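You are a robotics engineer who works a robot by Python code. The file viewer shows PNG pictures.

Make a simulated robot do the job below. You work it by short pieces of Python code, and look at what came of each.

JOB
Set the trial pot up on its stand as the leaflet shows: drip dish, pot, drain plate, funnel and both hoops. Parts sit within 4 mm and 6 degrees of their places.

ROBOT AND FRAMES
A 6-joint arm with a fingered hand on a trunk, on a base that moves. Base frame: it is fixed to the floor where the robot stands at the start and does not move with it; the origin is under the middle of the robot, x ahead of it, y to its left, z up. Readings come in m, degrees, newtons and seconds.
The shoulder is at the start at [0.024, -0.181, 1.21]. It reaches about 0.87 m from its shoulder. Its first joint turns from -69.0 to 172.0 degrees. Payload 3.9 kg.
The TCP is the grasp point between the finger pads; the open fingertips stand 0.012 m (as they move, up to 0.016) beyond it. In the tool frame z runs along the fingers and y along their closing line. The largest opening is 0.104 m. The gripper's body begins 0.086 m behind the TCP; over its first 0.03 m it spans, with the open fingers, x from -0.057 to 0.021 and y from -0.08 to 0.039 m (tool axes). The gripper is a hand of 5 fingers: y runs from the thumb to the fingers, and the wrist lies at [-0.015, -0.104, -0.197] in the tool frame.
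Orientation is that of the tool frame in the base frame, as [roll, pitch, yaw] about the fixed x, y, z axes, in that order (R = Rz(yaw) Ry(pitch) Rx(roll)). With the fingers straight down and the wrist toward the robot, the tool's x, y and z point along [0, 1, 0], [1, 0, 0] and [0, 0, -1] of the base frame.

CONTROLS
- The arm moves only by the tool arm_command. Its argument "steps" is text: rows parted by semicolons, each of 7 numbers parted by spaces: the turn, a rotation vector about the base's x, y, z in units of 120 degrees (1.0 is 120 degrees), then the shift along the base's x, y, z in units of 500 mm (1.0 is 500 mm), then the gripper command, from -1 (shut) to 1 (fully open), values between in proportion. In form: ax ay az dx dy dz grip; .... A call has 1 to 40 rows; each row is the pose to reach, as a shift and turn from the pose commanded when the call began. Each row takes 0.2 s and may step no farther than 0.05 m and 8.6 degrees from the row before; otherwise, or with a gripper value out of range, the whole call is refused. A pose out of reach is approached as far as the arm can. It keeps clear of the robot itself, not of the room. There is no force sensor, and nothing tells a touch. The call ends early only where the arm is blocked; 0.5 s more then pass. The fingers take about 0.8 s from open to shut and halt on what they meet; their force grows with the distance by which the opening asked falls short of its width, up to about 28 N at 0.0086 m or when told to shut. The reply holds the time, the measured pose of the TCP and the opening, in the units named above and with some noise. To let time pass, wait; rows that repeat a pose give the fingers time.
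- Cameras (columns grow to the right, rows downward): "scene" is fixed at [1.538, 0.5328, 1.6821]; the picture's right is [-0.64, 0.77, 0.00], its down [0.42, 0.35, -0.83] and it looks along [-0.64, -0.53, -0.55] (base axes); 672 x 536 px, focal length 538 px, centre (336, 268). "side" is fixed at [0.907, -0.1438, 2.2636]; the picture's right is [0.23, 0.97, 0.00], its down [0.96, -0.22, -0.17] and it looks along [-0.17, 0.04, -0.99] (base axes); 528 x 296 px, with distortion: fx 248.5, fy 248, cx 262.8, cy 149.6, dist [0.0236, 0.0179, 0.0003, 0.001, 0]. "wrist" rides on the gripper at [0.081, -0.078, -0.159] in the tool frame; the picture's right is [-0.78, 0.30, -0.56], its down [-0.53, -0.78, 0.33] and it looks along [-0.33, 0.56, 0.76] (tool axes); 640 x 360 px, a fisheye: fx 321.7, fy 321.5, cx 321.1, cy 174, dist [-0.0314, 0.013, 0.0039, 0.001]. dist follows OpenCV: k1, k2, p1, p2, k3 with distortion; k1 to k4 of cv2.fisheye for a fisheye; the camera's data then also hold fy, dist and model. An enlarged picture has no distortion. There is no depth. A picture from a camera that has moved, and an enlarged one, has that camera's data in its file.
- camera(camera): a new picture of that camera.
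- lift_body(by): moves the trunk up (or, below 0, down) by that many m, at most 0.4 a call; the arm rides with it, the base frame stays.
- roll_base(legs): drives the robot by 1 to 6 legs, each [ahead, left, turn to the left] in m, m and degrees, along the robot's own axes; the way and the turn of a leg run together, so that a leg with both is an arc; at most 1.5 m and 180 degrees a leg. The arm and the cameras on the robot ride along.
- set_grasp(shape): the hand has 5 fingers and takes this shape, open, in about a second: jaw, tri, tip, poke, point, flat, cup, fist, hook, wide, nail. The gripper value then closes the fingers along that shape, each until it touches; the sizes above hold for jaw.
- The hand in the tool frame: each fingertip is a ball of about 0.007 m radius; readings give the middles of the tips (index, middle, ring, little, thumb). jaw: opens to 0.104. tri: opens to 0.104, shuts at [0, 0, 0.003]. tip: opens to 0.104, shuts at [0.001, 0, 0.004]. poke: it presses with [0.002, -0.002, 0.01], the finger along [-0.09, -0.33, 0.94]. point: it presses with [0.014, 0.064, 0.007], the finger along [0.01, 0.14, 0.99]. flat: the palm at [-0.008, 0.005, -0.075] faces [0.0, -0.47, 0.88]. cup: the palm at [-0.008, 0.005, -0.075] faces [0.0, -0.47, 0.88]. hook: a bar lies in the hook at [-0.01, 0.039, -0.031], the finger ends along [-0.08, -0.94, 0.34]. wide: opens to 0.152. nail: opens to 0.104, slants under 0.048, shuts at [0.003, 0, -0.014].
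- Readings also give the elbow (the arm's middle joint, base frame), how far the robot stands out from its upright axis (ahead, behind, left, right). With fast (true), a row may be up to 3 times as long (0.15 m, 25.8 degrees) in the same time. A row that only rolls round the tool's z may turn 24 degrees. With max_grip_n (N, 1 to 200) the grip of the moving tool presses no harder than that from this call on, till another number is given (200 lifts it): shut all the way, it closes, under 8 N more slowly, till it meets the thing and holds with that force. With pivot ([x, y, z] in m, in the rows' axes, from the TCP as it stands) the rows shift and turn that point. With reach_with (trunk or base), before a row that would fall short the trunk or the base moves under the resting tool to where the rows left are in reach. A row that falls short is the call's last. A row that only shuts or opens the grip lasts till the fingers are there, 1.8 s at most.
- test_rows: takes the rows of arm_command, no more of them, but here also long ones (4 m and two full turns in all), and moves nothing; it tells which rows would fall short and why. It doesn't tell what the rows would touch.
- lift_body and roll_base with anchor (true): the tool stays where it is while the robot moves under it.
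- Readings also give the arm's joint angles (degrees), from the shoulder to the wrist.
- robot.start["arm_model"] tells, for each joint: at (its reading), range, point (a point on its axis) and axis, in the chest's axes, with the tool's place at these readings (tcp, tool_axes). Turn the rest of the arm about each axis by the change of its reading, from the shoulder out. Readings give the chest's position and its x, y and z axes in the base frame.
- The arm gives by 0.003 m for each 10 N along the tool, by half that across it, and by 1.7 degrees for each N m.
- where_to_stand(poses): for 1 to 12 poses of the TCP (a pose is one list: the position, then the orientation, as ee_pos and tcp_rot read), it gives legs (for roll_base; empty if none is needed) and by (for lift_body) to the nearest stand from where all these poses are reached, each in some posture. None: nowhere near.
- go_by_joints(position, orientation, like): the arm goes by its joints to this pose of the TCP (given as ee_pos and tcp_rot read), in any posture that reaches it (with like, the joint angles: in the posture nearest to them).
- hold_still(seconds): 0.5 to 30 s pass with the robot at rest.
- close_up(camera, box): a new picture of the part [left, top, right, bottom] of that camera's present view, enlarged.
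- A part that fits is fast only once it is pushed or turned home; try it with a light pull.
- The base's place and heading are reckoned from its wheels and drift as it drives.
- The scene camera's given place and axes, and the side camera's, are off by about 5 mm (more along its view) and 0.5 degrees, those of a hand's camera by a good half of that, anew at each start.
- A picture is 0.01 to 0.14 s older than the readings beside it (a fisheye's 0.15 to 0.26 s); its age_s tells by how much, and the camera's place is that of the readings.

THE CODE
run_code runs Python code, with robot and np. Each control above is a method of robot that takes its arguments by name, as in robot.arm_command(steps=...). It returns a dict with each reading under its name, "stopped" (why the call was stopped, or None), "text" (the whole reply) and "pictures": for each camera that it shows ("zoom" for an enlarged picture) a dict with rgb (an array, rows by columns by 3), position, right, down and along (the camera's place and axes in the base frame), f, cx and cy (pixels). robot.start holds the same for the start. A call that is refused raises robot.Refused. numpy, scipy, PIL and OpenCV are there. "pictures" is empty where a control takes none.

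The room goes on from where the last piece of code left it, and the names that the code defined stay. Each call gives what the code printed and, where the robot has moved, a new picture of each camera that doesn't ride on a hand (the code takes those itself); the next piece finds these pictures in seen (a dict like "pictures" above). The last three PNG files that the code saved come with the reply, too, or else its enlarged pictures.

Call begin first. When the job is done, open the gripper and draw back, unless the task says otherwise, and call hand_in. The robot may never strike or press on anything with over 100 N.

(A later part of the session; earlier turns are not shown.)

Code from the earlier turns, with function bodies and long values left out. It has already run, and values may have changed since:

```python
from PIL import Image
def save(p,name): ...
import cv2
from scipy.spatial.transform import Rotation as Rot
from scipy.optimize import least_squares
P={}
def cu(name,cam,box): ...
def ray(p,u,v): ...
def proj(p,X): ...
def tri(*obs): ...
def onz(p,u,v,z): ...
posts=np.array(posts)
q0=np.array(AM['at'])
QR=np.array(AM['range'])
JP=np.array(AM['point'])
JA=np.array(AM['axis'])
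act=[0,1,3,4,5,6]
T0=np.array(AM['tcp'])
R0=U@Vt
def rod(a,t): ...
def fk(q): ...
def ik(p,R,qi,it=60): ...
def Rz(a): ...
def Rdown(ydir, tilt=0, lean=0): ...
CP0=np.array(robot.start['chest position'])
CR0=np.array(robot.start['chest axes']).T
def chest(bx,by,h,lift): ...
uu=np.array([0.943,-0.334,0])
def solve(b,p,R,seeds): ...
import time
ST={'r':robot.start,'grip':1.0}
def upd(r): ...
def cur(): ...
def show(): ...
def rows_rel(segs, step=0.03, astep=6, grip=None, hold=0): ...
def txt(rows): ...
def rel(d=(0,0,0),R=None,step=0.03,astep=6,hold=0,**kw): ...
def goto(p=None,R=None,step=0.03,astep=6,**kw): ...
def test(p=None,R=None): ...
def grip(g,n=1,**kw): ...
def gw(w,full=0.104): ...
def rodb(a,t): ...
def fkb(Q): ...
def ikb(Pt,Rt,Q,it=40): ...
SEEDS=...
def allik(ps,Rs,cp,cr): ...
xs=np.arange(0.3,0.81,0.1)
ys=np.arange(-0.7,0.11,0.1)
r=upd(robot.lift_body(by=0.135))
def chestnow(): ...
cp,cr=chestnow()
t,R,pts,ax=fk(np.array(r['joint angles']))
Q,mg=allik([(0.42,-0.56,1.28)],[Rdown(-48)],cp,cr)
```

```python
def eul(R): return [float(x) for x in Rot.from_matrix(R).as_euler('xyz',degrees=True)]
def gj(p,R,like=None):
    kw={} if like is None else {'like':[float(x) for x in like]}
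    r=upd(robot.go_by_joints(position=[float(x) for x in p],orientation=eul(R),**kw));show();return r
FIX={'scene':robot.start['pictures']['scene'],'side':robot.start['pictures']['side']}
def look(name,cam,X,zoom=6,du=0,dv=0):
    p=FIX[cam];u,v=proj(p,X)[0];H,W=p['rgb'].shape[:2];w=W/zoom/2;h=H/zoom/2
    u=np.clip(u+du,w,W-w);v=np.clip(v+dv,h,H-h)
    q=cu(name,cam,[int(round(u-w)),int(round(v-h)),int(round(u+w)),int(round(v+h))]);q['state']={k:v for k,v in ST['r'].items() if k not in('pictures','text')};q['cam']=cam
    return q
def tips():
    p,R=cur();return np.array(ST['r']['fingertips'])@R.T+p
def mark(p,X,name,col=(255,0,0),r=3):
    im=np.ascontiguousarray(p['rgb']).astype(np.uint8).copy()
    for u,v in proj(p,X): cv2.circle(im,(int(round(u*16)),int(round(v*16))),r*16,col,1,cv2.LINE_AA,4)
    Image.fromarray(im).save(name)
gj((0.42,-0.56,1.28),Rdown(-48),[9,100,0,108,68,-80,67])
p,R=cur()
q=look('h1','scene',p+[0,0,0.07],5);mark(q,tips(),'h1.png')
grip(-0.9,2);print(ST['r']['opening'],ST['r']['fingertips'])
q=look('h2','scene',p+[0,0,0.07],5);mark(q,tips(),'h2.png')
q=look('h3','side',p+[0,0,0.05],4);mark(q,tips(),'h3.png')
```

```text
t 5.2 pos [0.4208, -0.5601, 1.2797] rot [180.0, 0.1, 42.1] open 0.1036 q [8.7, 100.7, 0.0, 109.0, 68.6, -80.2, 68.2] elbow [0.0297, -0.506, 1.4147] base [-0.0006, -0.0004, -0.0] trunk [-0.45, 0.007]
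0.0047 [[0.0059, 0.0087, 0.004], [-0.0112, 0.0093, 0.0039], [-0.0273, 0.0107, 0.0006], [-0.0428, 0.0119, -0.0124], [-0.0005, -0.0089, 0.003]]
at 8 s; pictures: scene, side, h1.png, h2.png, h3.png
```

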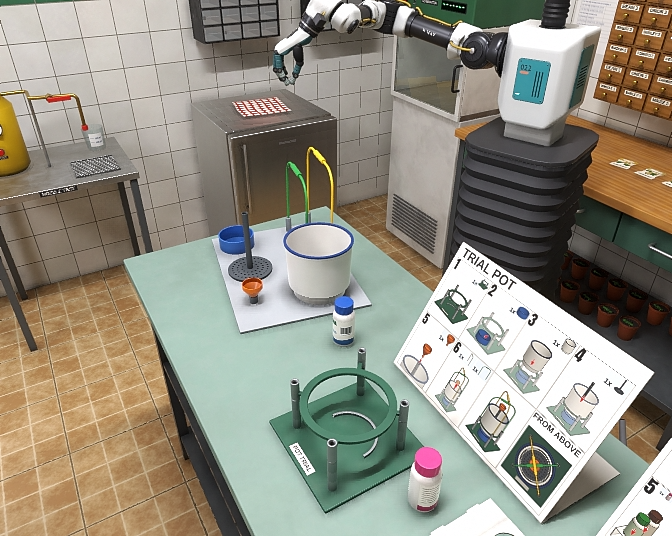

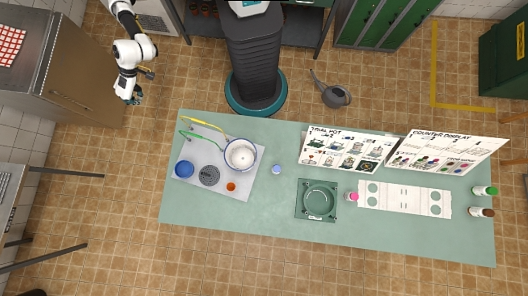

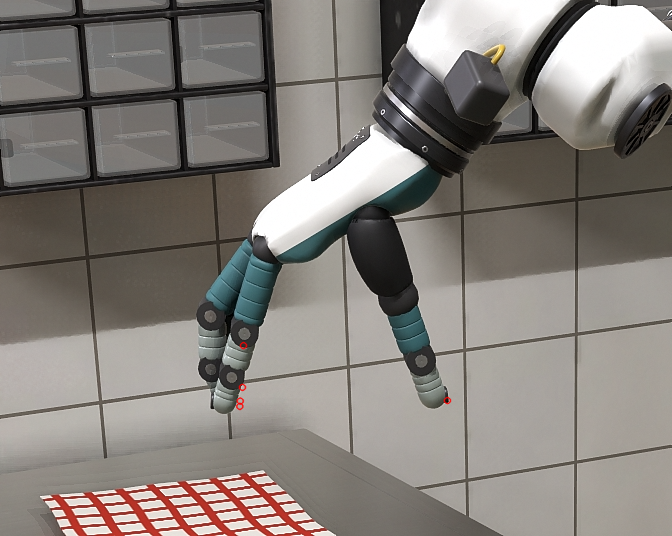

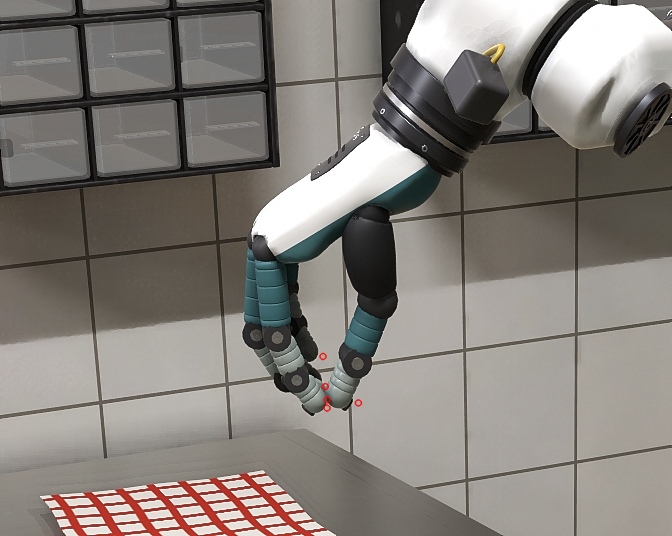

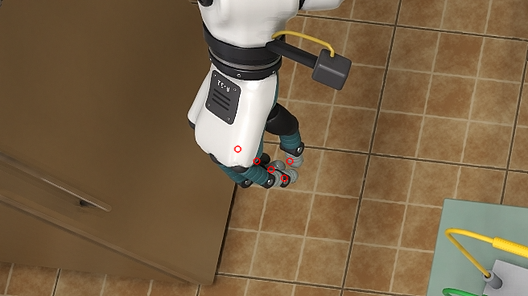

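```python
def wpic(name,box=None):
    if box is None: p=robot.camera(camera='wrist')['pictures']['wrist'];P[name]=p;save(p,name+'.png')
    else: p=cu(name,'wrist',box)
    p['state']={k:v for k,v in ST['r'].items() if k not in('pictures','text')};p['cam']='wrist'
    return p
for sh in ['tri','tip','nail']:
    upd(robot.set_grasp(shape=sh));print(sh,ST['r']['opening'],ST['r']['fingertips'])
    for g in [0,-0.5,-0.95]:
        grip(g,2);print('  ',g,ST['r']['opening'],ST['r']['fingertips'])
    p,R=cur();look('h_'+sh,'scene',p+[0,0,0.07],5)
upd(robot.set_grasp(shape='jaw'));ST['grip']=1
for g in [0.5,0,-0.5,1]:
    grip(g,2);print(' jaw ',g,ST['r']['opening'],ST['r']['fingertips'])
```

```text
tri 0.1012 [[0.0092, 0.0591, 0.0029], [-0.0088, 0.0578, 0.004], [-0.0249, -0.0065, -0.0521], [-0.0347, -0.0088, -0.0576], [-0.0004, -0.0589, 0.0022]]
   0 0.0503 [[0.0079, 0.034, 0.0039], [-0.0077, 0.0323, 0.0035], [-0.0246, -0.0072, -0.0556], [-0.0374, -0.0079, -0.0615], [-0.0002, -0.0336, 0.0023]]
   -0.5 0.0228 [[0.0088, 0.0187, 0.0034], [-0.0091, 0.0202, 0.0041], [-0.0247, -0.0076, -0.0564], [-0.0374, -0.0079, -0.0615], [-0.0001, -0.0203, 0.0029]]
   -0.95 0.0018 [[0.0076, 0.0076, 0.0042], [-0.0084, 0.0092, 0.0036], [-0.0245, -0.0073, -0.0549], [-0.0364, -0.0073, -0.0618], [0.0002, -0.0079, 0.0025]]
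tip 0.0984 [[0.0013, 0.0557, 0.0031], [-0.0094, -0.006, -0.045], [-0.0245, -0.0073, -0.0549], [-0.0364, -0.0073, -0.0618], [-0.0002, -0.058, 0.002]]
   0 0.0507 [[-0.0004, 0.0326, 0.0042], [-0.0091, -0.0041, -0.0474], [-0.0245, -0.0073, -0.0549], [-0.0372, -0.0077, -0.0608], [-0.0005, -0.0344, 0.0031]]
   -0.5 0.0222 [[0.0004, 0.0192, 0.0039], [-0.0091, -0.0041, -0.0474], [-0.025, -0.0068, -0.0565], [-0.0365, -0.0077, -0.0611], [-0.0001, -0.0197, 0.0028]]
   -0.95 0.0021 [[0.0006, 0.0084, 0.0049], [-0.0091, -0.0041, -0.0474], [-0.025, -0.0068, -0.0565], [-0.0365, -0.0077, -0.0611], [-0.0003, -0.0088, 0.0031]]
nail 0.0969 [[-0.0004, 0.0573, 0.0029], [-0.0091, -0.0041, -0.0474], [-0.025, -0.0068, -0.0565], [-0.0365, -0.0077, -0.0611], [0.0002, -0.0588, 0.0025]]
   0 0.0521 [[0.0, 0.033, -0.0114], [-0.0091, -0.0041, -0.0474], [-0.025, -0.0068, -0.0565], [-0.037, -0.0077, -0.0618], [-0.0001, -0.0325, -0.0124]]
   -0.5 0.0259 [[0.0019, 0.0194, -0.0142], [-0.0091, -0.0041, -0.0474], [-0.0245, -0.0077, -0.0546], [-0.0359, -0.0086, -0.0625], [0.002, -0.0214, -0.0158]]
   -0.95 0.002 [[0.004, 0.008, -0.0129], [-0.0091, -0.0041, -0.0474], [-0.0254, -0.0074, -0.0557], [-0.037, -0.0085, -0.0621], [0.0033, -0.0089, -0.0148]]
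 jaw  0.5 0.0786 [[0.0055, 0.046, 0.0041], [-0.0109, 0.046, 0.0042], [-0.0264, 0.0468, 0.0008], [-0.0426, 0.0477, -0.0145], [0.0002, -0.0471, 0.0032]]
 jaw  0 0.0514 [[0.0059, 0.0333, 0.0042], [-0.0109, 0.0327, 0.0042], [-0.0275, 0.0335, 0.001], [-0.0427, 0.0363, -0.0121], [-0.0001, -0.0336, 0.0028]]
 jaw  -0.5 0.0242 [[0.0061, 0.0196, 0.0042], [-0.0111, 0.0197, 0.0043], [-0.0257, 0.0201, -0.0005], [-0.0434, 0.0227, -0.0119], [0.001, -0.0215, 0.0032]]
 jaw  1 0.104 [[0.0053, 0.0578, 0.0027], [-0.0116, 0.0588, 0.0045], [-0.0276, 0.0587, 0.0003], [-0.0419, 0.0541, -0.0174], [-0.0002, -0.0588, 0.0015]]
at 30 s; pictures: scene, side, h_tri.png, h_tip.png, h_nail.png
```

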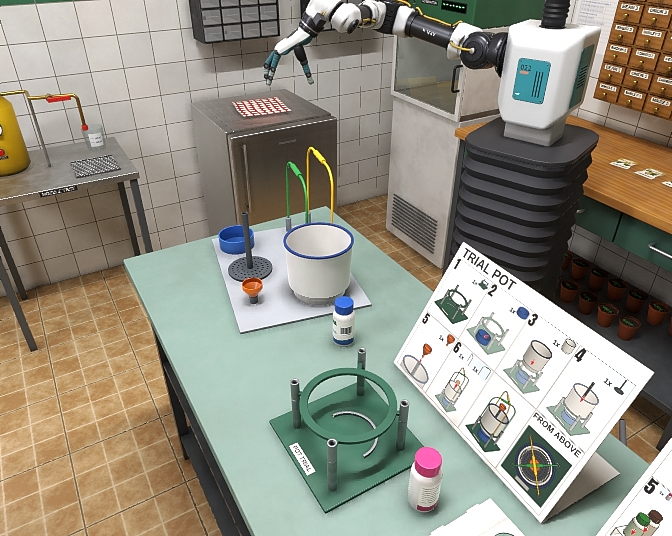

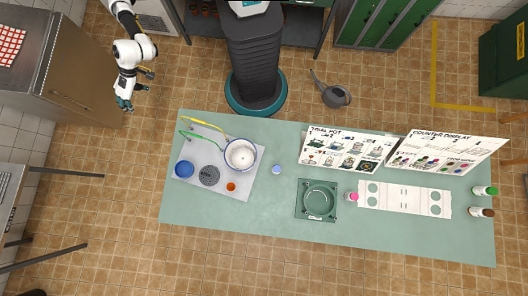

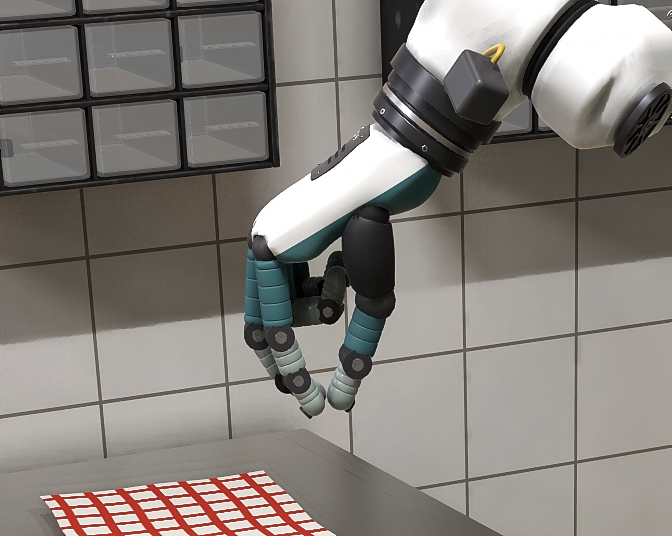

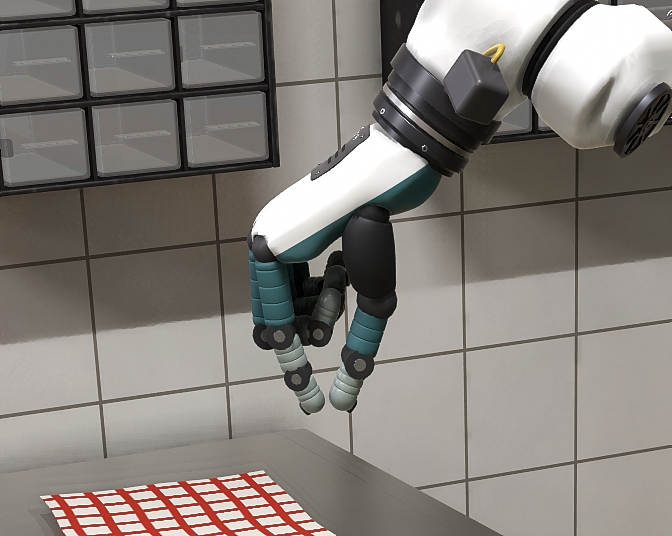

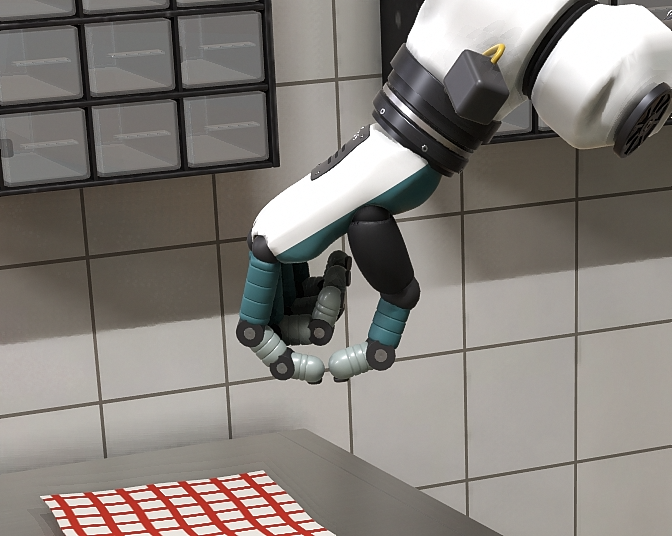

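```python
cp,cr=chestnow()
cands=[((0.62,-0.33,1.27),10),((0.70,-0.08,1.24),40),((0.55,-0.5,1.27),40),((0.66,-0.2,1.27),-30),((0.70,0.0,1.1),50)]
for p,a in cands:
    Q,mg=allik([p],[Rdown(a)],cp,cr);i=np.argsort(-mg[0]);print(p,a,[(Q[0,j,act].round().tolist(),round(mg[0,j])) for j in i[[0,3]]])
print(test((0.62,-0.33,1.27),Rdown(10)))
```

```text
(0.62, -0.33, 1.27) 10 [([67.0, 16.0, 76.0, 21.0, -107.0, -10.0], 8), ([-39.0, 147.0, 77.0, 164.0, -30.0, -27.0], -1)]
(0.7, -0.08, 1.24) 40 [([81.0, -8.0, 40.0, 18.0, -89.0, -28.0], 15), ([-48.0, 147.0, 75.0, 164.0, -38.0, -63.0], -1)]
(0.55, -0.5, 1.27) 40 [([79.0, 38.0, 48.0, 46.0, -111.0, -52.0], 4), ([79.0, 38.0, 48.0, 46.0, -111.0, -52.0], 4)]
(0.66, -0.2, 1.27) -30 [([71.0, -9.0, 62.0, -25.0, -100.0, 26.0], 14), ([-41.0, 147.0, 98.0, 136.0, -17.0, 85.0], -1)]
(0.7, 0.0, 1.1) 50 [([80.0, -14.0, 15.0, 21.0, -66.0, -41.0], 9), ([80.0, -14.0, 15.0, 21.0, -66.0, -41.0], 9)]
would fall short: row 6, 7, 8 (row 6: joint 2 at its end (1 is at the shoulder); short by 0.032 m and 6.0 degrees; another posture of the arm reaches the last pose; with reach_with the robot looks for a place from which the rows are in reach)
fingertips at the last pose, as now bent (base frame): [[0.676, -0.313, 1.267], [0.679, -0.33, 1.266], [0.682, -0.347, 1.27], [0.68, -0.361, 1.288], [0.561, -0.34, 1.268]]
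at 30 s; pictures: scene, side
```

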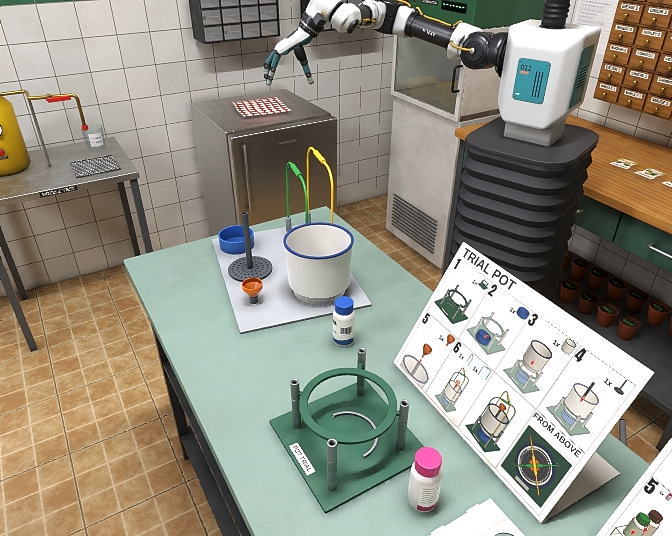

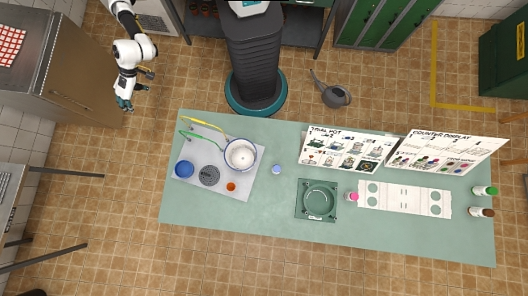

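```python
def line(a,b,s=0.01):
    a=np.array(a,float);b=np.array(b,float);n=max(2,int(np.linalg.norm(b-a)/s)+1);return a+(b-a)*np.linspace(0,1,n)[:,None]
def circ(c,r,n=48):
    t=np.linspace(0,2*np.pi,n,endpoint=False);return np.array(c,float)+np.stack([r*np.cos(t),r*np.sin(t),0*t],1)
def cyl(c,r,z0,z1,n=24): return np.vstack([circ((c[0],c[1],z),r,n) for z in np.linspace(z0,z1,max(2,int((z1-z0)/0.015)))])
def hoop(a,b,z0,z1):
    a=np.array([a[0],a[1],0.]);b=np.array([b[0],b[1],0.]);Z=np.array([0,0,1.]);d=(b-a)/np.linalg.norm(b-a)
    return np.vstack([line(a+Z*z0,a+Z*(z1-0.03)),line(a+Z*(z1-0.03),a+d*0.03+Z*z1),line(a+d*0.03+Z*z1,b-d*0.03+Z*z1),line(b-d*0.03+Z*z1,b+Z*(z1-0.03)),line(b+Z*z0,b+Z*(z1-0.03))])
def quad(a,b,c,d): return np.vstack([line(p,q,0.02) for p,q in zip(line(a,b,np.linalg.norm(np.array(b)-a)/20.5),line(c,d,np.linalg.norm(np.array(d)-c)/20.5))])
OB={'green':hoop((0.53,-0.481),(0.631,-0.314),0.88,1.118),'yellow':hoop((0.47,-0.456),(0.582,-0.27),0.88,1.15),
'pot':cyl((0.702,-0.215),0.085,0.875,1.022),'tube':cyl((0.754,-0.416),0.008,0.88,1.05,6),'bottle':cyl((0.808,-0.048),0.025,0.87,0.98,12),'pink':cyl((1.03,0.30),0.025,0.87,0.975,12),
'leaf':quad((0.657,0.138,1.134),(0.814,0.524,1.134),(0.796,0.083,0.867),(0.943,0.471,0.867)),
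'leaf2':quad((0.83,0.56,1.134),(0.98,0.95,1.134),(0.96,0.51,0.867),(1.1,0.9,0.867)),
'posts':np.vstack([cyl(p,0.008,0.87,0.99,6) for p in posts]),'funnel':cyl((0.842,-0.306),0.025,0.88,0.927,12)}
HAND=np.array([[0.081,-0.078,-0.159,0.028],[0.045,-0.085,-0.17,0.015],[-0.015,-0.06,-0.135,0.043],[-0.015,-0.03,-0.11,0.04],[-0.035,0.005,-0.09,0.026],[0,0.01,-0.09,0.026],[0,-0.028,-0.07,0.018],[0,0.035,-0.05,0.018],[-0.025,0.035,-0.05,0.018],[-0.042,0.025,-0.055,0.016]])
def spheres(q,cp,cr):
    t,R,pts,ax=fk(np.array(q,float));sh,el,C=pts[1],pts[2],pts[4]
    W=pts[3]+ax[3]*((C-pts[3])@ax[3]);hb=t+R@HAND[2,:3]
    S=[np.c_[line(sh,el,0.04),np.full(len(line(sh,el,0.04)),0.058)]]
    for a,b,r in[(el,W,0.05),(W+(W-C)*0.2,C,0.05),(C,hb,0.046)]:
        L=line(a,b,0.025);S.append(np.c_[L,np.full(len(L),r)])
    S.append(np.c_[HAND[:,:3]@R.T+t,HAND[:,3]]);S=np.vstack(S);S[:,:3]=S[:,:3]@cr.T+cp;return S
def clear(q,cp,cr,skip=()):
    S=spheres(q,cp,cr);out={}
    for k,X in OB.items():
        if k in skip: continue
        out[k]=float((np.linalg.norm(S[:,None,:3]-X[None],axis=2)-S[:,3:4]).min())
    m=(S[:,:3]@uu>0.43)
    if m.any(): out['table']=float((S[m,2]-S[m,3]).min()-0.868)
    k=min(out,key=out.get);return round(out[k],3),k
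def jpath(qa,qb,cp,cr,skip=()):
    qs=[np.array(qa)+(np.array(qb)-np.array(qa))*s for s in np.linspace(0,1,15)]
    return min(clear(q,cp,cr,skip) for q in qs),round(min((cr@fk(q)[0]+cp)[2] for q in qs),3)
def full(q6): return np.insert(np.array(q6,float),2,0)
print(jpath(ST['r']['joint angles'],full([67,16,76,21,-107,-10]),cp,cr))
print(jpath(full([67,16,76,21,-107,-10]),full([81,-8,40,18,-89,-28]),cp,cr))
wpic('wA')
print(P['wA']['state']['ee_pos'])
```

```text
((0.138, 'yellow'), np.float64(1.22))
((0.175, 'yellow'), np.float64(1.242))
[0.4206, -0.5606, 1.2802]
at 30 s; pictures: wA.png
```

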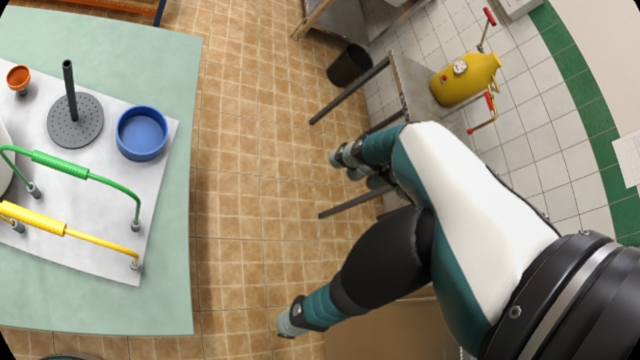

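```python
wpic('wA1',[0,40,220,300])
gj((0.64,-0.33,1.28),Rdown(10),full([67,16,76,21,-107,-10]))
wpic('wB')
p,R=cur();q=look('hB','scene',p+[0,0,0.05],6);mark(q,tips(),'hB.png')
print({k:v for k,v in P['wA1'].items() if k not in('rgb','state')})
```

```text
t 34.5 pos [0.6413, -0.33, 1.2798] rot [-179.8, 0.0, 100.0] open 0.104 q [71.6, 14.2, 0.0, 68.5, 17.8, -104.5, -12.0] elbow [0.3252, -0.2646, 1.2707] base [-0.0006, -0.0004, -0.0] trunk [-0.45, 0.007]
{'position': array([ 0.4285, -0.4478,  1.4396]), 'right': array([-0.3766, -0.7405,  0.5565]), 'down': array([-0.9178,  0.2169, -0.3326]), 'along': array([ 0.1256, -0.636 , -0.7614]), 'f': 439.8, 'cx': 783.3, 'cy': 331.6, 'age_s': 0.219, 'cam': 'wrist'}
at 35 s; pictures: scene, side, wA1.png, wB.png, hB.png
```

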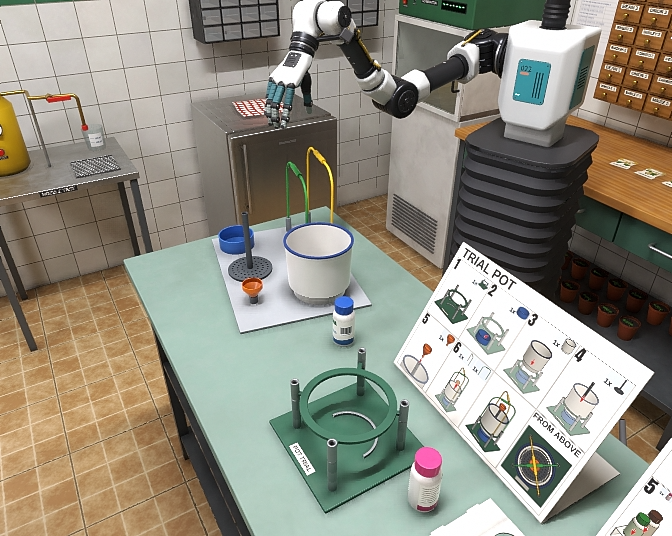

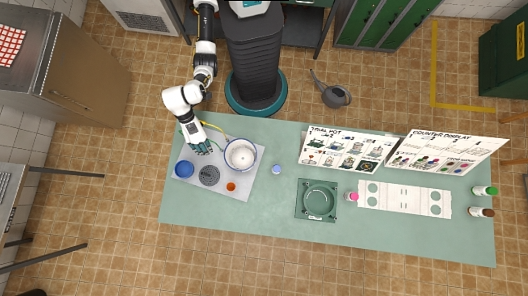

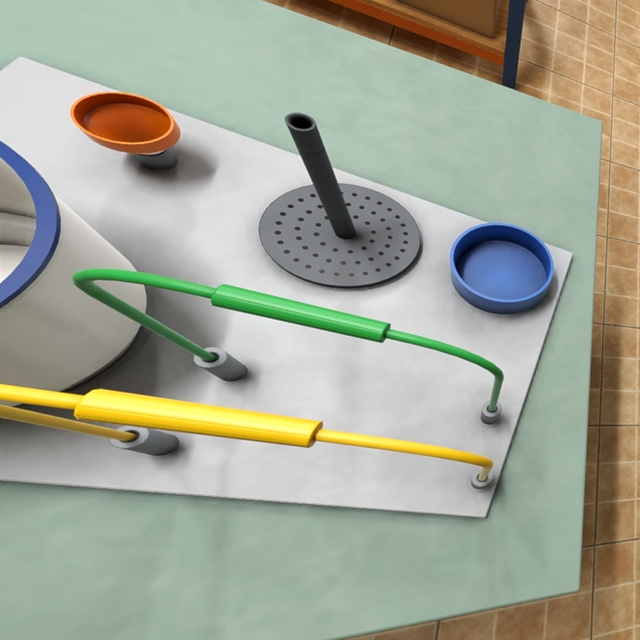

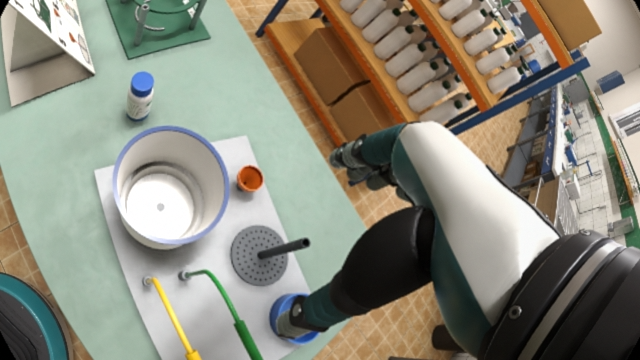

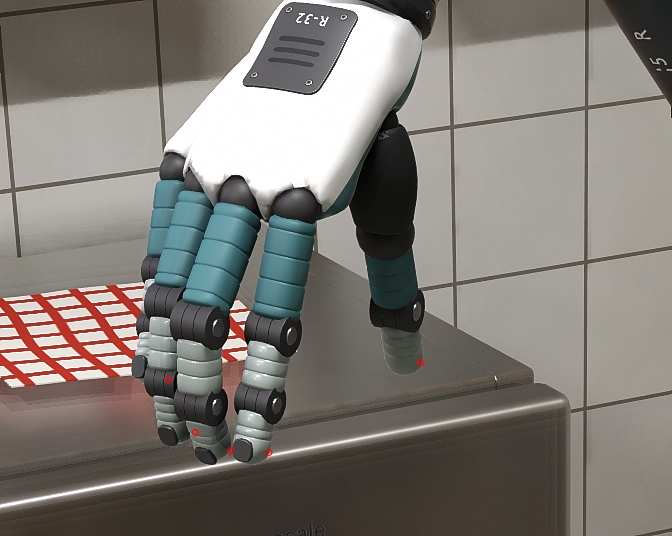

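```python
p,R=cur();q=look('sB','side',p+R@[-0.015,0,-0.09],6)
wpic('wB1',[80,110,320,350]);wpic('wB2',[0,0,230,130])
```

```text
at 35 s; pictures: sB.png, wB1.png, wB2.png
```

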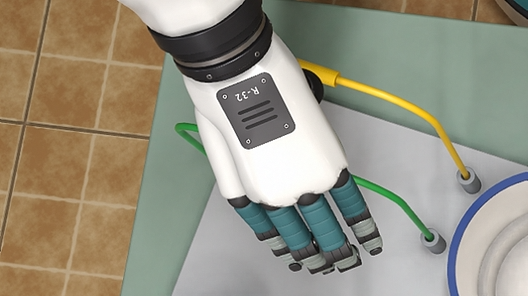

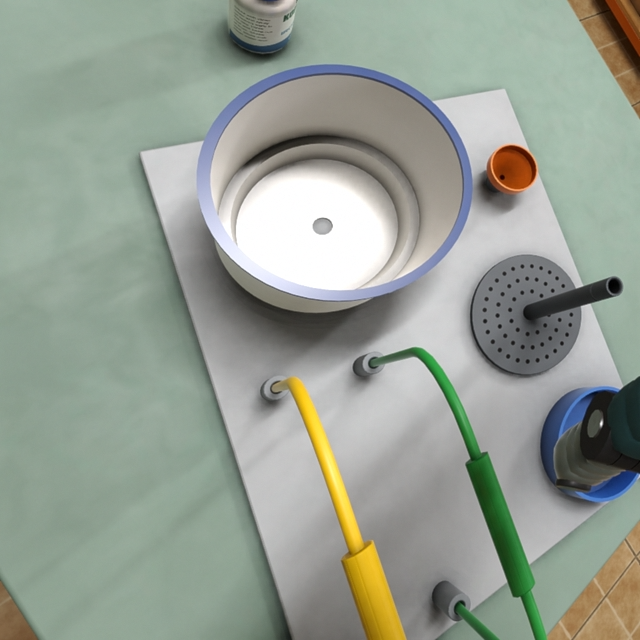

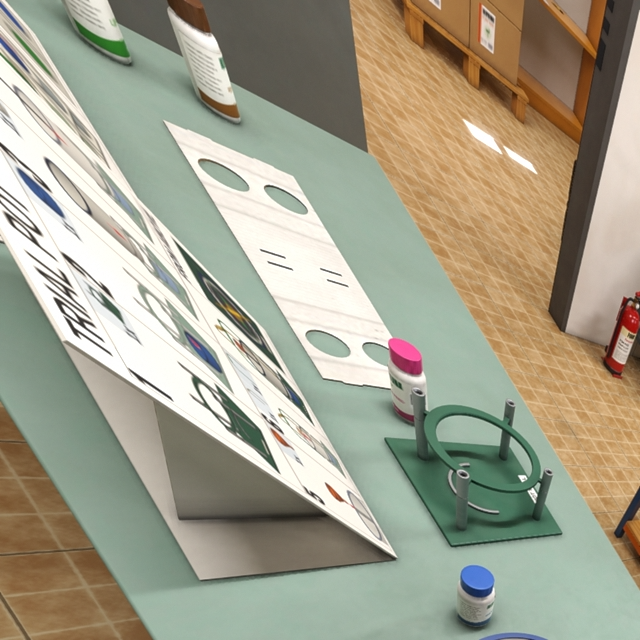

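```python
gj((0.70,-0.08,1.24),Rdown(40),full([81,-8,40,18,-89,-28]))
p,R=cur();q=look('hC','scene',p+[0,0,0.05],6);mark(q,tips(),'hC.png')
q=look('sC','side',p+R@[-0.015,0,-0.09],6)
w=wpic('wC')
```

```text
t 36.2 pos [0.7004, -0.0794, 1.24] rot [-179.8, 0.0, 130.1] open 0.104 q [81.0, -8.1, 0.0, 40.6, 17.4, -89.4, -27.7] elbow [0.3375, -0.1339, 1.3237] base [-0.0006, -0.0004, -0.0] trunk [-0.45, 0.007]
at 36 s; pictures: scene, side, hC.png, sC.png, wC.png
```

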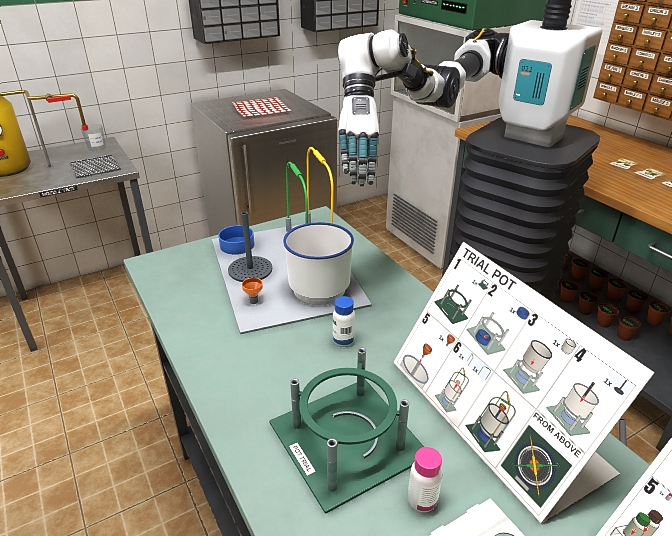

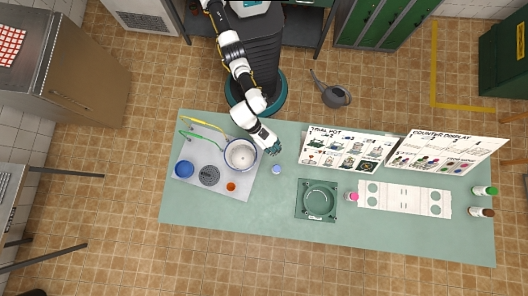

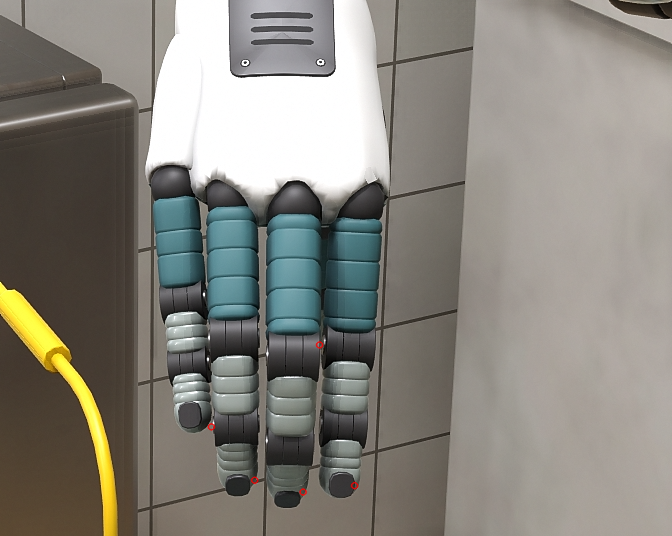

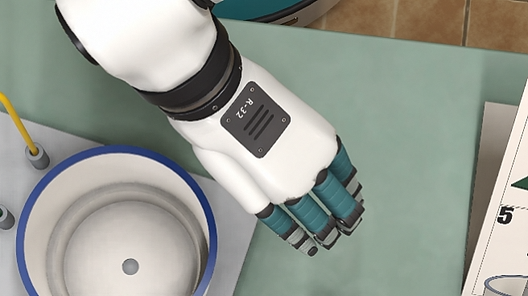

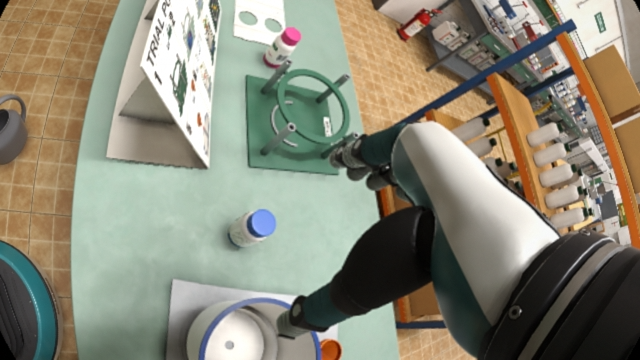

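```python
wpic('wC1',[230,50,370,190]);wpic('wC2',[150,190,350,360])
p,R=cur();look('hC2','scene',p+R@[-0.015,0,-0.09],6)
Q,mg=allik([(0.70,0.0,1.10)],[Rdown(20,15)],cp,cr);print(Q.round(),mg)
print(clear(Q[0,np.argmax(mg[0])],cp,cr))
```

```text
[[[-61. 147.   0.  87. -34. -18. 172.]
  [ 50. -21.   0.  64.  -6. -63. -10.]
  [ 50. -21.   0.  64.  -6. -63. -10.]
  [-65. 147.   0. 113. 164.  60.  22.]
  [ 50. -21.   0.  64.  -6. -63. -10.]
  [ 50. -21.   0.  64.  -6. -63. -10.]]] [[-1.      2.0254  2.0254 -1.      2.0254  2.0254]]
(0.126, 'leaf')
at 36 s; pictures: wC1.png, wC2.png, hC2.png
```

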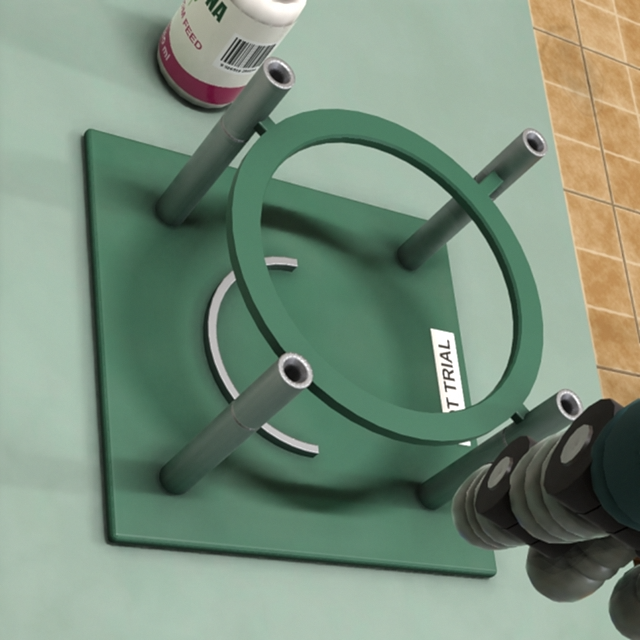

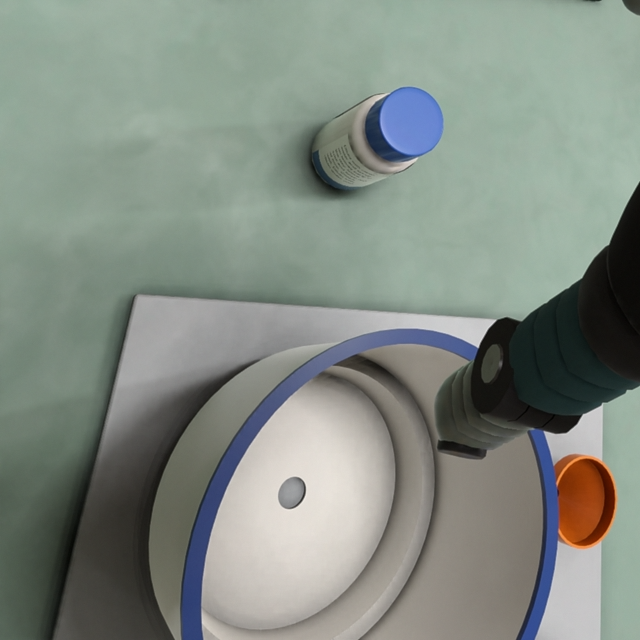

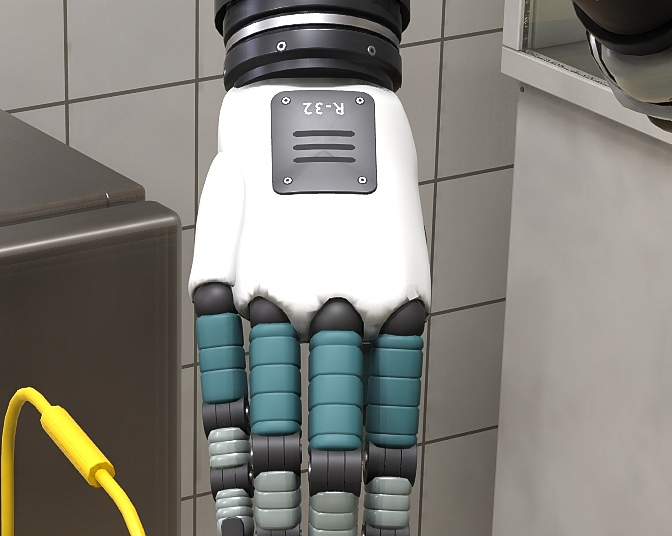

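```python
pD=(0.73,-0.04,1.12);RD=Rdown(25,15)
Q,mg=allik([pD],[RD],cp,cr);qD=Q[0,np.argmax(mg[0])];print(qD.round(),mg.max(),jpath(ST['r']['joint angles'],qD,cp,cr));print(test(pD,RD))
goto(pD,RD);show()
p,R=cur();look('hD','scene',p+R@[-0.015,0,-0.07],6);look('sD','side',p+R@[-0.015,0,-0.09],6)
w=wpic('wD');u,v=proj(w,[1.016,0.129,0.93])[0];print(u,v)
wpic('wD1',[int(u-90),int(max(0,v-90)),int(u+90),int(max(0,v-90)+180)])
```

```text
[ 58. -14.   0.  56.   7. -64. -17.] 9.445506173722558 ((0.155, 'pot'), np.float64(1.12))
every row is in reach
fingertips at the last pose, as now bent (base frame): [[0.779, -0.011, 1.132], [0.787, -0.026, 1.132], [0.793, -0.042, 1.135], [0.791, -0.059, 1.151], [0.678, -0.064, 1.103]]
t 37.7 pos [0.7292, -0.0394, 1.1186] rot [165.1, -0.2, 115.2] open 0.104 q [57.4, -13.6, 0.0, 56.9, 6.8, -64.8, -17.0] elbow [0.2965, -0.1044, 1.1983] base [-0.0006, -0.0004, -0.0] trunk [-0.45, 0.007]
265.63737260919373 114.04221656532673
at 38 s; pictures: scene, side, sD.png, wD.png, wD1.png
```

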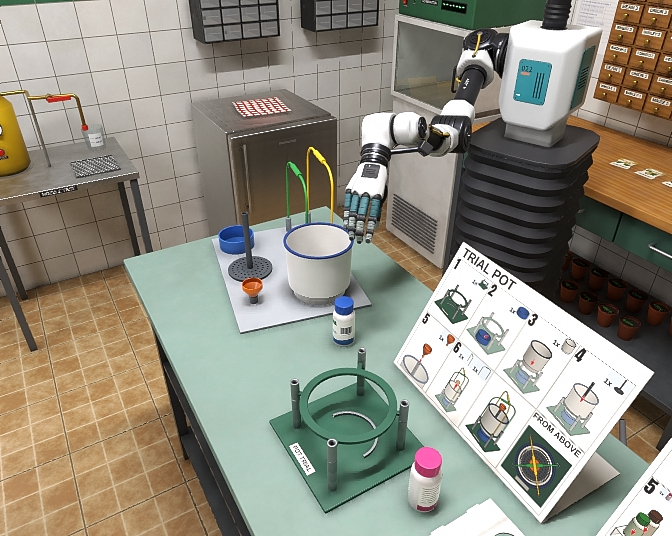

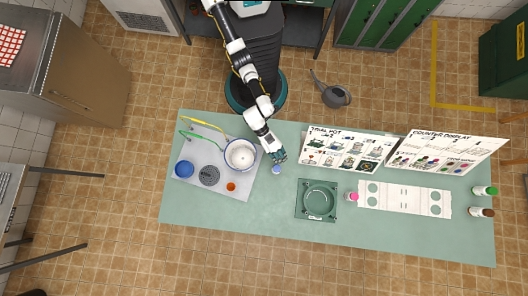

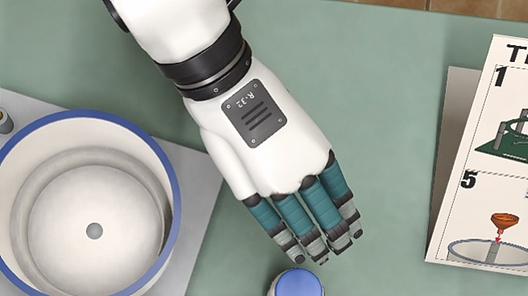

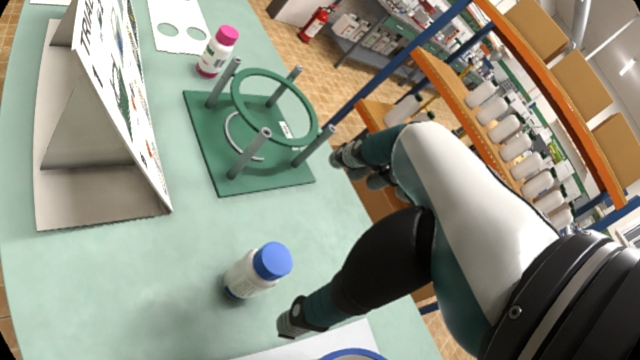

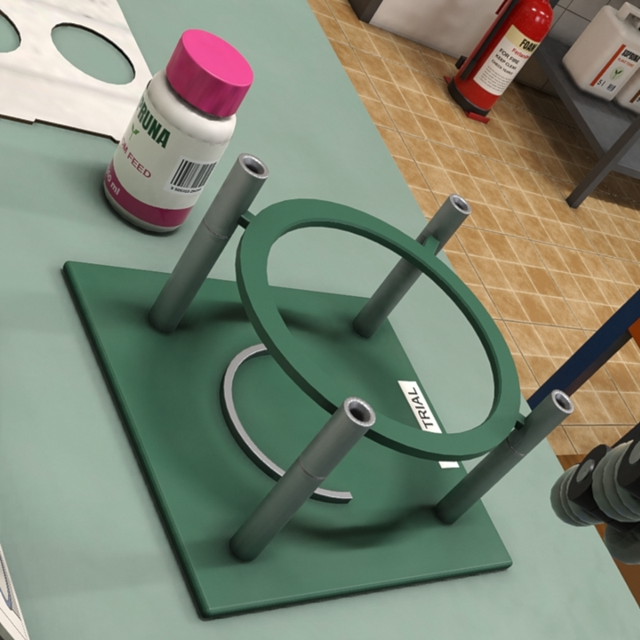

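View /workdir/runs/start0/hD.png

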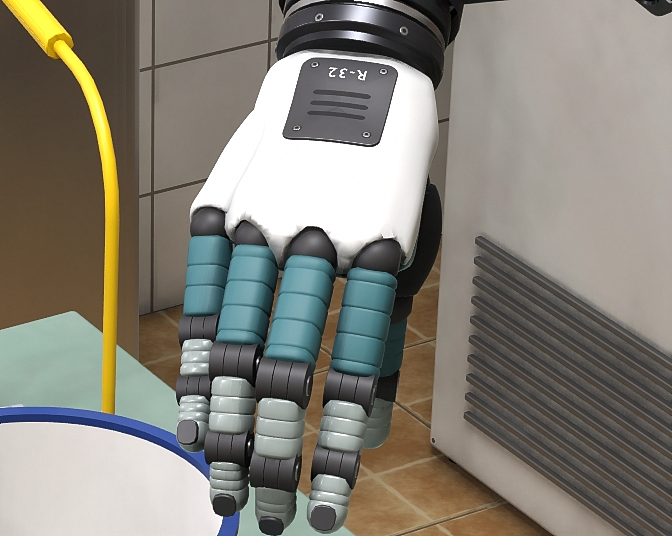

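```python
for k in P:
    if 'cam' not in P[k]: P[k]['cam']='scene' if k.startswith('c_') else ('side' if k.startswith('s_') else 'wrist')
FIX['scene']['cam']='scene';FIX['side']['cam']='side'
LM={'p0':{'c_stand':(355,43),'s_stand':(208,61),'wC1':(295,370),'wD1':(359,411),'wB2':(463,473)},
'p1':{'c_stand':(477,191),'s_stand':(359,88),'wC1':(279,73),'wD1':(254,166),'wB2':(419,393)},
'p2':{'c_stand':(271,303),'s_stand':(357,244),'wC1':(534,142),'wD1':(460,204),'wB2':(511,402)},
'p3':{'c_stand':(167,131),'s_stand':(203,216),'wC1':(569,404),'wD1':(562,401),'wB2':(549,473)},
't0':{'c_dish':(101,187),'s_dish':(16,162),'wA1':(573,251)},
't1':{'c_tray':(190,528),'s_tray':(355,287),'wA1':(19,57),'wB1':(504,89)},
't2':{'c_pot':(579,476),'s_pot':(414,95),'wB1':(140,152),'wC2':(136,294)},
't3':{'s_hoops':(154,92),'wA1':(487,516)},
'tube':{'c_dish':(257,62),'s_dish':(204,140),'wA1':(300,121),'wB1':(614,286),'c_hoops':(37,356)},
'hole':{'s_pot':(280,164),'wB1':(322,226),'wC2':(292,492),'s_dish':(448,50),'sC':(130,266),'sD':(94,231)},
'cap':{'wC2':(412,121),'s_pot':(485,226),'c_pot':(447,463),'wB2':(477,578)},
'T1':{'wA1':(580,590),'c_pot':(360,6),'c_hoops':(435,323)}}
HM={'a':{'hB':(291,7),'sB':(224,96),'hC2':(286,100),'sC':(228,120),'hD':(314,64),'sD':(228,106)},
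'b':{'hB':(344,16),'sB':(261,84),'hC2':(360,100),'sC':(252,90),'hD':(383,71),'sD':(255,86)},
'c':{'hB':(254,74),'sB':(248,141),'hC2':(288,180),'sC':(260,150),'hD':(296,128),'sD':(254,141)},
'd':{'hB':(309,83),'sB':(286,126),'hC2':(362,180),'sC':(284,120),'hD':(366,134),'sD':(280,120)}}
TIPOBS=[('h1',4,(431,396)),('h1',0,(224,402)),('hB',4,(402,357)),('hB',0,(251,445))]
def stpose(s): return np.array(s['ee_pos']),Rot.from_euler('xyz',s['tcp_rot'],degrees=True).as_matrix()
def corr(p,c):
    A=np.array([p['right'],p['down'],p['along']]).T;U,_,Vt=np.linalg.svd(A);A=U@Vt
    q=dict(p);q['position']=np.array(p['position'])+A@c[:3];B=A@Rot.from_rotvec(c[3:]).as_matrix()
    q['right'],q['down'],q['along']=B.T;return q
grp={'h1':0,'wA1':0,'hB':1,'sB':1,'wB1':1,'wB2':1,'hC2':2,'sC':2,'wC1':2,'wC2':2,'hD':3,'sD':3,'wD1':3}
ln=list(LM);hn=list(HM)
X0=[tri(*[(P[k],*uv) for k,uv in LM[n].items()])[0] for n in ln]
H0=[]
for n in hn:
    X=tri((P['hC2'],*HM[n]['hC2']),(P['sC'],*HM[n]['sC']))[0];p,R=stpose(P['sC']['state']);H0.append(R.T@(X-p))
def unpack(x): return dict(zip(['scene','side','wrist'],x[:18].reshape(3,6))),x[18:42].reshape(4,6),x[42:42+3*len(ln)].reshape(-1,3),x[42+3*len(ln):].reshape(-1,3)
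def res(x,verbose=False):
    cc,pc,X,H=unpack(x);r=[]
    def dpose(k):
        p,R=stpose(P[k]['state']);d=pc[grp[k]];return p,Rot.from_rotvec(d[3:]).as_matrix(),d[:3]
    cams={k:corr(P[k],cc[P[k]['cam']]) for k in set([k for n in ln for k in LM[n]]+list(grp))}
    for i,n in enumerate(ln):
        for k,uv in LM[n].items():
            Y=X[i]
            if P[k]['cam']=='wrist': p,dR,dp=dpose(k);Y=dR.T@(Y-p-dp)+p
            e=proj(cams[k],Y)[0]-uv;r+=list(e)
            if verbose and np.abs(e).max()>1.5: print(n,k,e)
    for i,n in enumerate(hn):
        for k,uv in HM[n].items():
            p,dR,dp=dpose(k);R=stpose(P[k]['state'])[1];e=proj(cams[k],dR@R@H[i]+p+dp)[0]-uv;r+=list(e)
            if verbose and np.abs(e).max()>1.5: print(n,k,e)
    for k,j,uv in TIPOBS:
        p,dR,dp=dpose(k);R=stpose(P[k]['state'])[1];e=proj(cams[k],dR@R@np.array(P[k]['state']['fingertips'][j])+p+dp)[0]-uv;r+=list(e/2.5)
        if verbose: print('tip',k,j,e)
    for c in ['scene','side']: r+=list(cc[c][:3]/[0.004,0.004,0.008])+list(cc[c][3:]/np.radians(0.5))
    r+=list(cc['wrist'][:3]/[0.002,0.002,0.004])+list(cc['wrist'][3:]/np.radians(0.3))
    r+=list((pc[:,:3]/0.0004).ravel())+list((pc[:,3:]/np.radians(0.1)).ravel())
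    z=X[:4,2];r+=list((z-z.mean())/0.0002);z=X[4:8,2];r+=list((z-z.mean())/0.0003)
    return np.array(r)
sol=least_squares(res,np.r_[np.zeros(42),np.ravel(X0),np.ravel(H0)],x_scale=0.01)
res(sol.x,True);CC,pc,X,HS=unpack(sol.x);print('rms',np.sqrt(np.mean(sol.fun**2)))
for c in CC: print(c,CC[c][:3],np.degrees(CC[c][3:]))
W=dict(zip(ln,X))
for n in ln: print(n,W[n])
print(HS,pc)
```

```text
t0 wA1 [0.0603 1.512 ]
b sB [ 1.7648 -2.3617]
tip h1 4 [ 1.9958 -0.235 ]
tip h1 0 [ 0.6452 -0.4115]
tip hB 4 [ 1.2173 -0.3806]
tip hB 0 [-0.3308  0.32  ]
rms 0.5606444295841924
scene [0.0008 0.0021 0.0044] [0.0397 0.2514 0.0281]
side [-0.0055  0.0009 -0.003 ] [ 0.021   0.0008 -0.0887]
wrist [-0.0021 -0.0013 -0.0036] [-0.0379 -0.2694 -0.0762]
p0 [0.9143 0.082  0.9856]
p1 [0.9722 0.217  0.9856]
p2 [1.1126 0.175  0.9856]
p3 [1.0543 0.04   0.9856]
t0 [ 0.7073 -0.6312  0.8681]
t1 [ 0.9387 -0.2473  0.8681]
t2 [ 0.659  -0.0779  0.8679]
t3 [ 0.427  -0.4621  0.868 ]
tube [ 0.7494 -0.4182  1.0438]
hole [ 0.6962 -0.2165  0.8743]
cap [ 0.8036 -0.0504  0.9727]
T1 [ 0.3142 -0.5214  0.8598]
[[-0.0256 -0.0261 -0.1343]
 [-0.0016 -0.0253 -0.1343]
 [-0.0256 -0.001  -0.1156]
 [-0.0014 -0.0009 -0.1156]] [[-0.0001 -0.0001 -0.0002  0.      0.0022 -0.0013]
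 [ 0.0001  0.0002  0.      0.0003 -0.0031  0.0009]
 [-0.0004  0.0001  0.0002 -0.0006  0.0011 -0.0004]
 [ 0.0003 -0.0002 -0.0001  0.0009  0.0011  0.0014]]
at 38 s; pictures: none, as the robot has not moved
```

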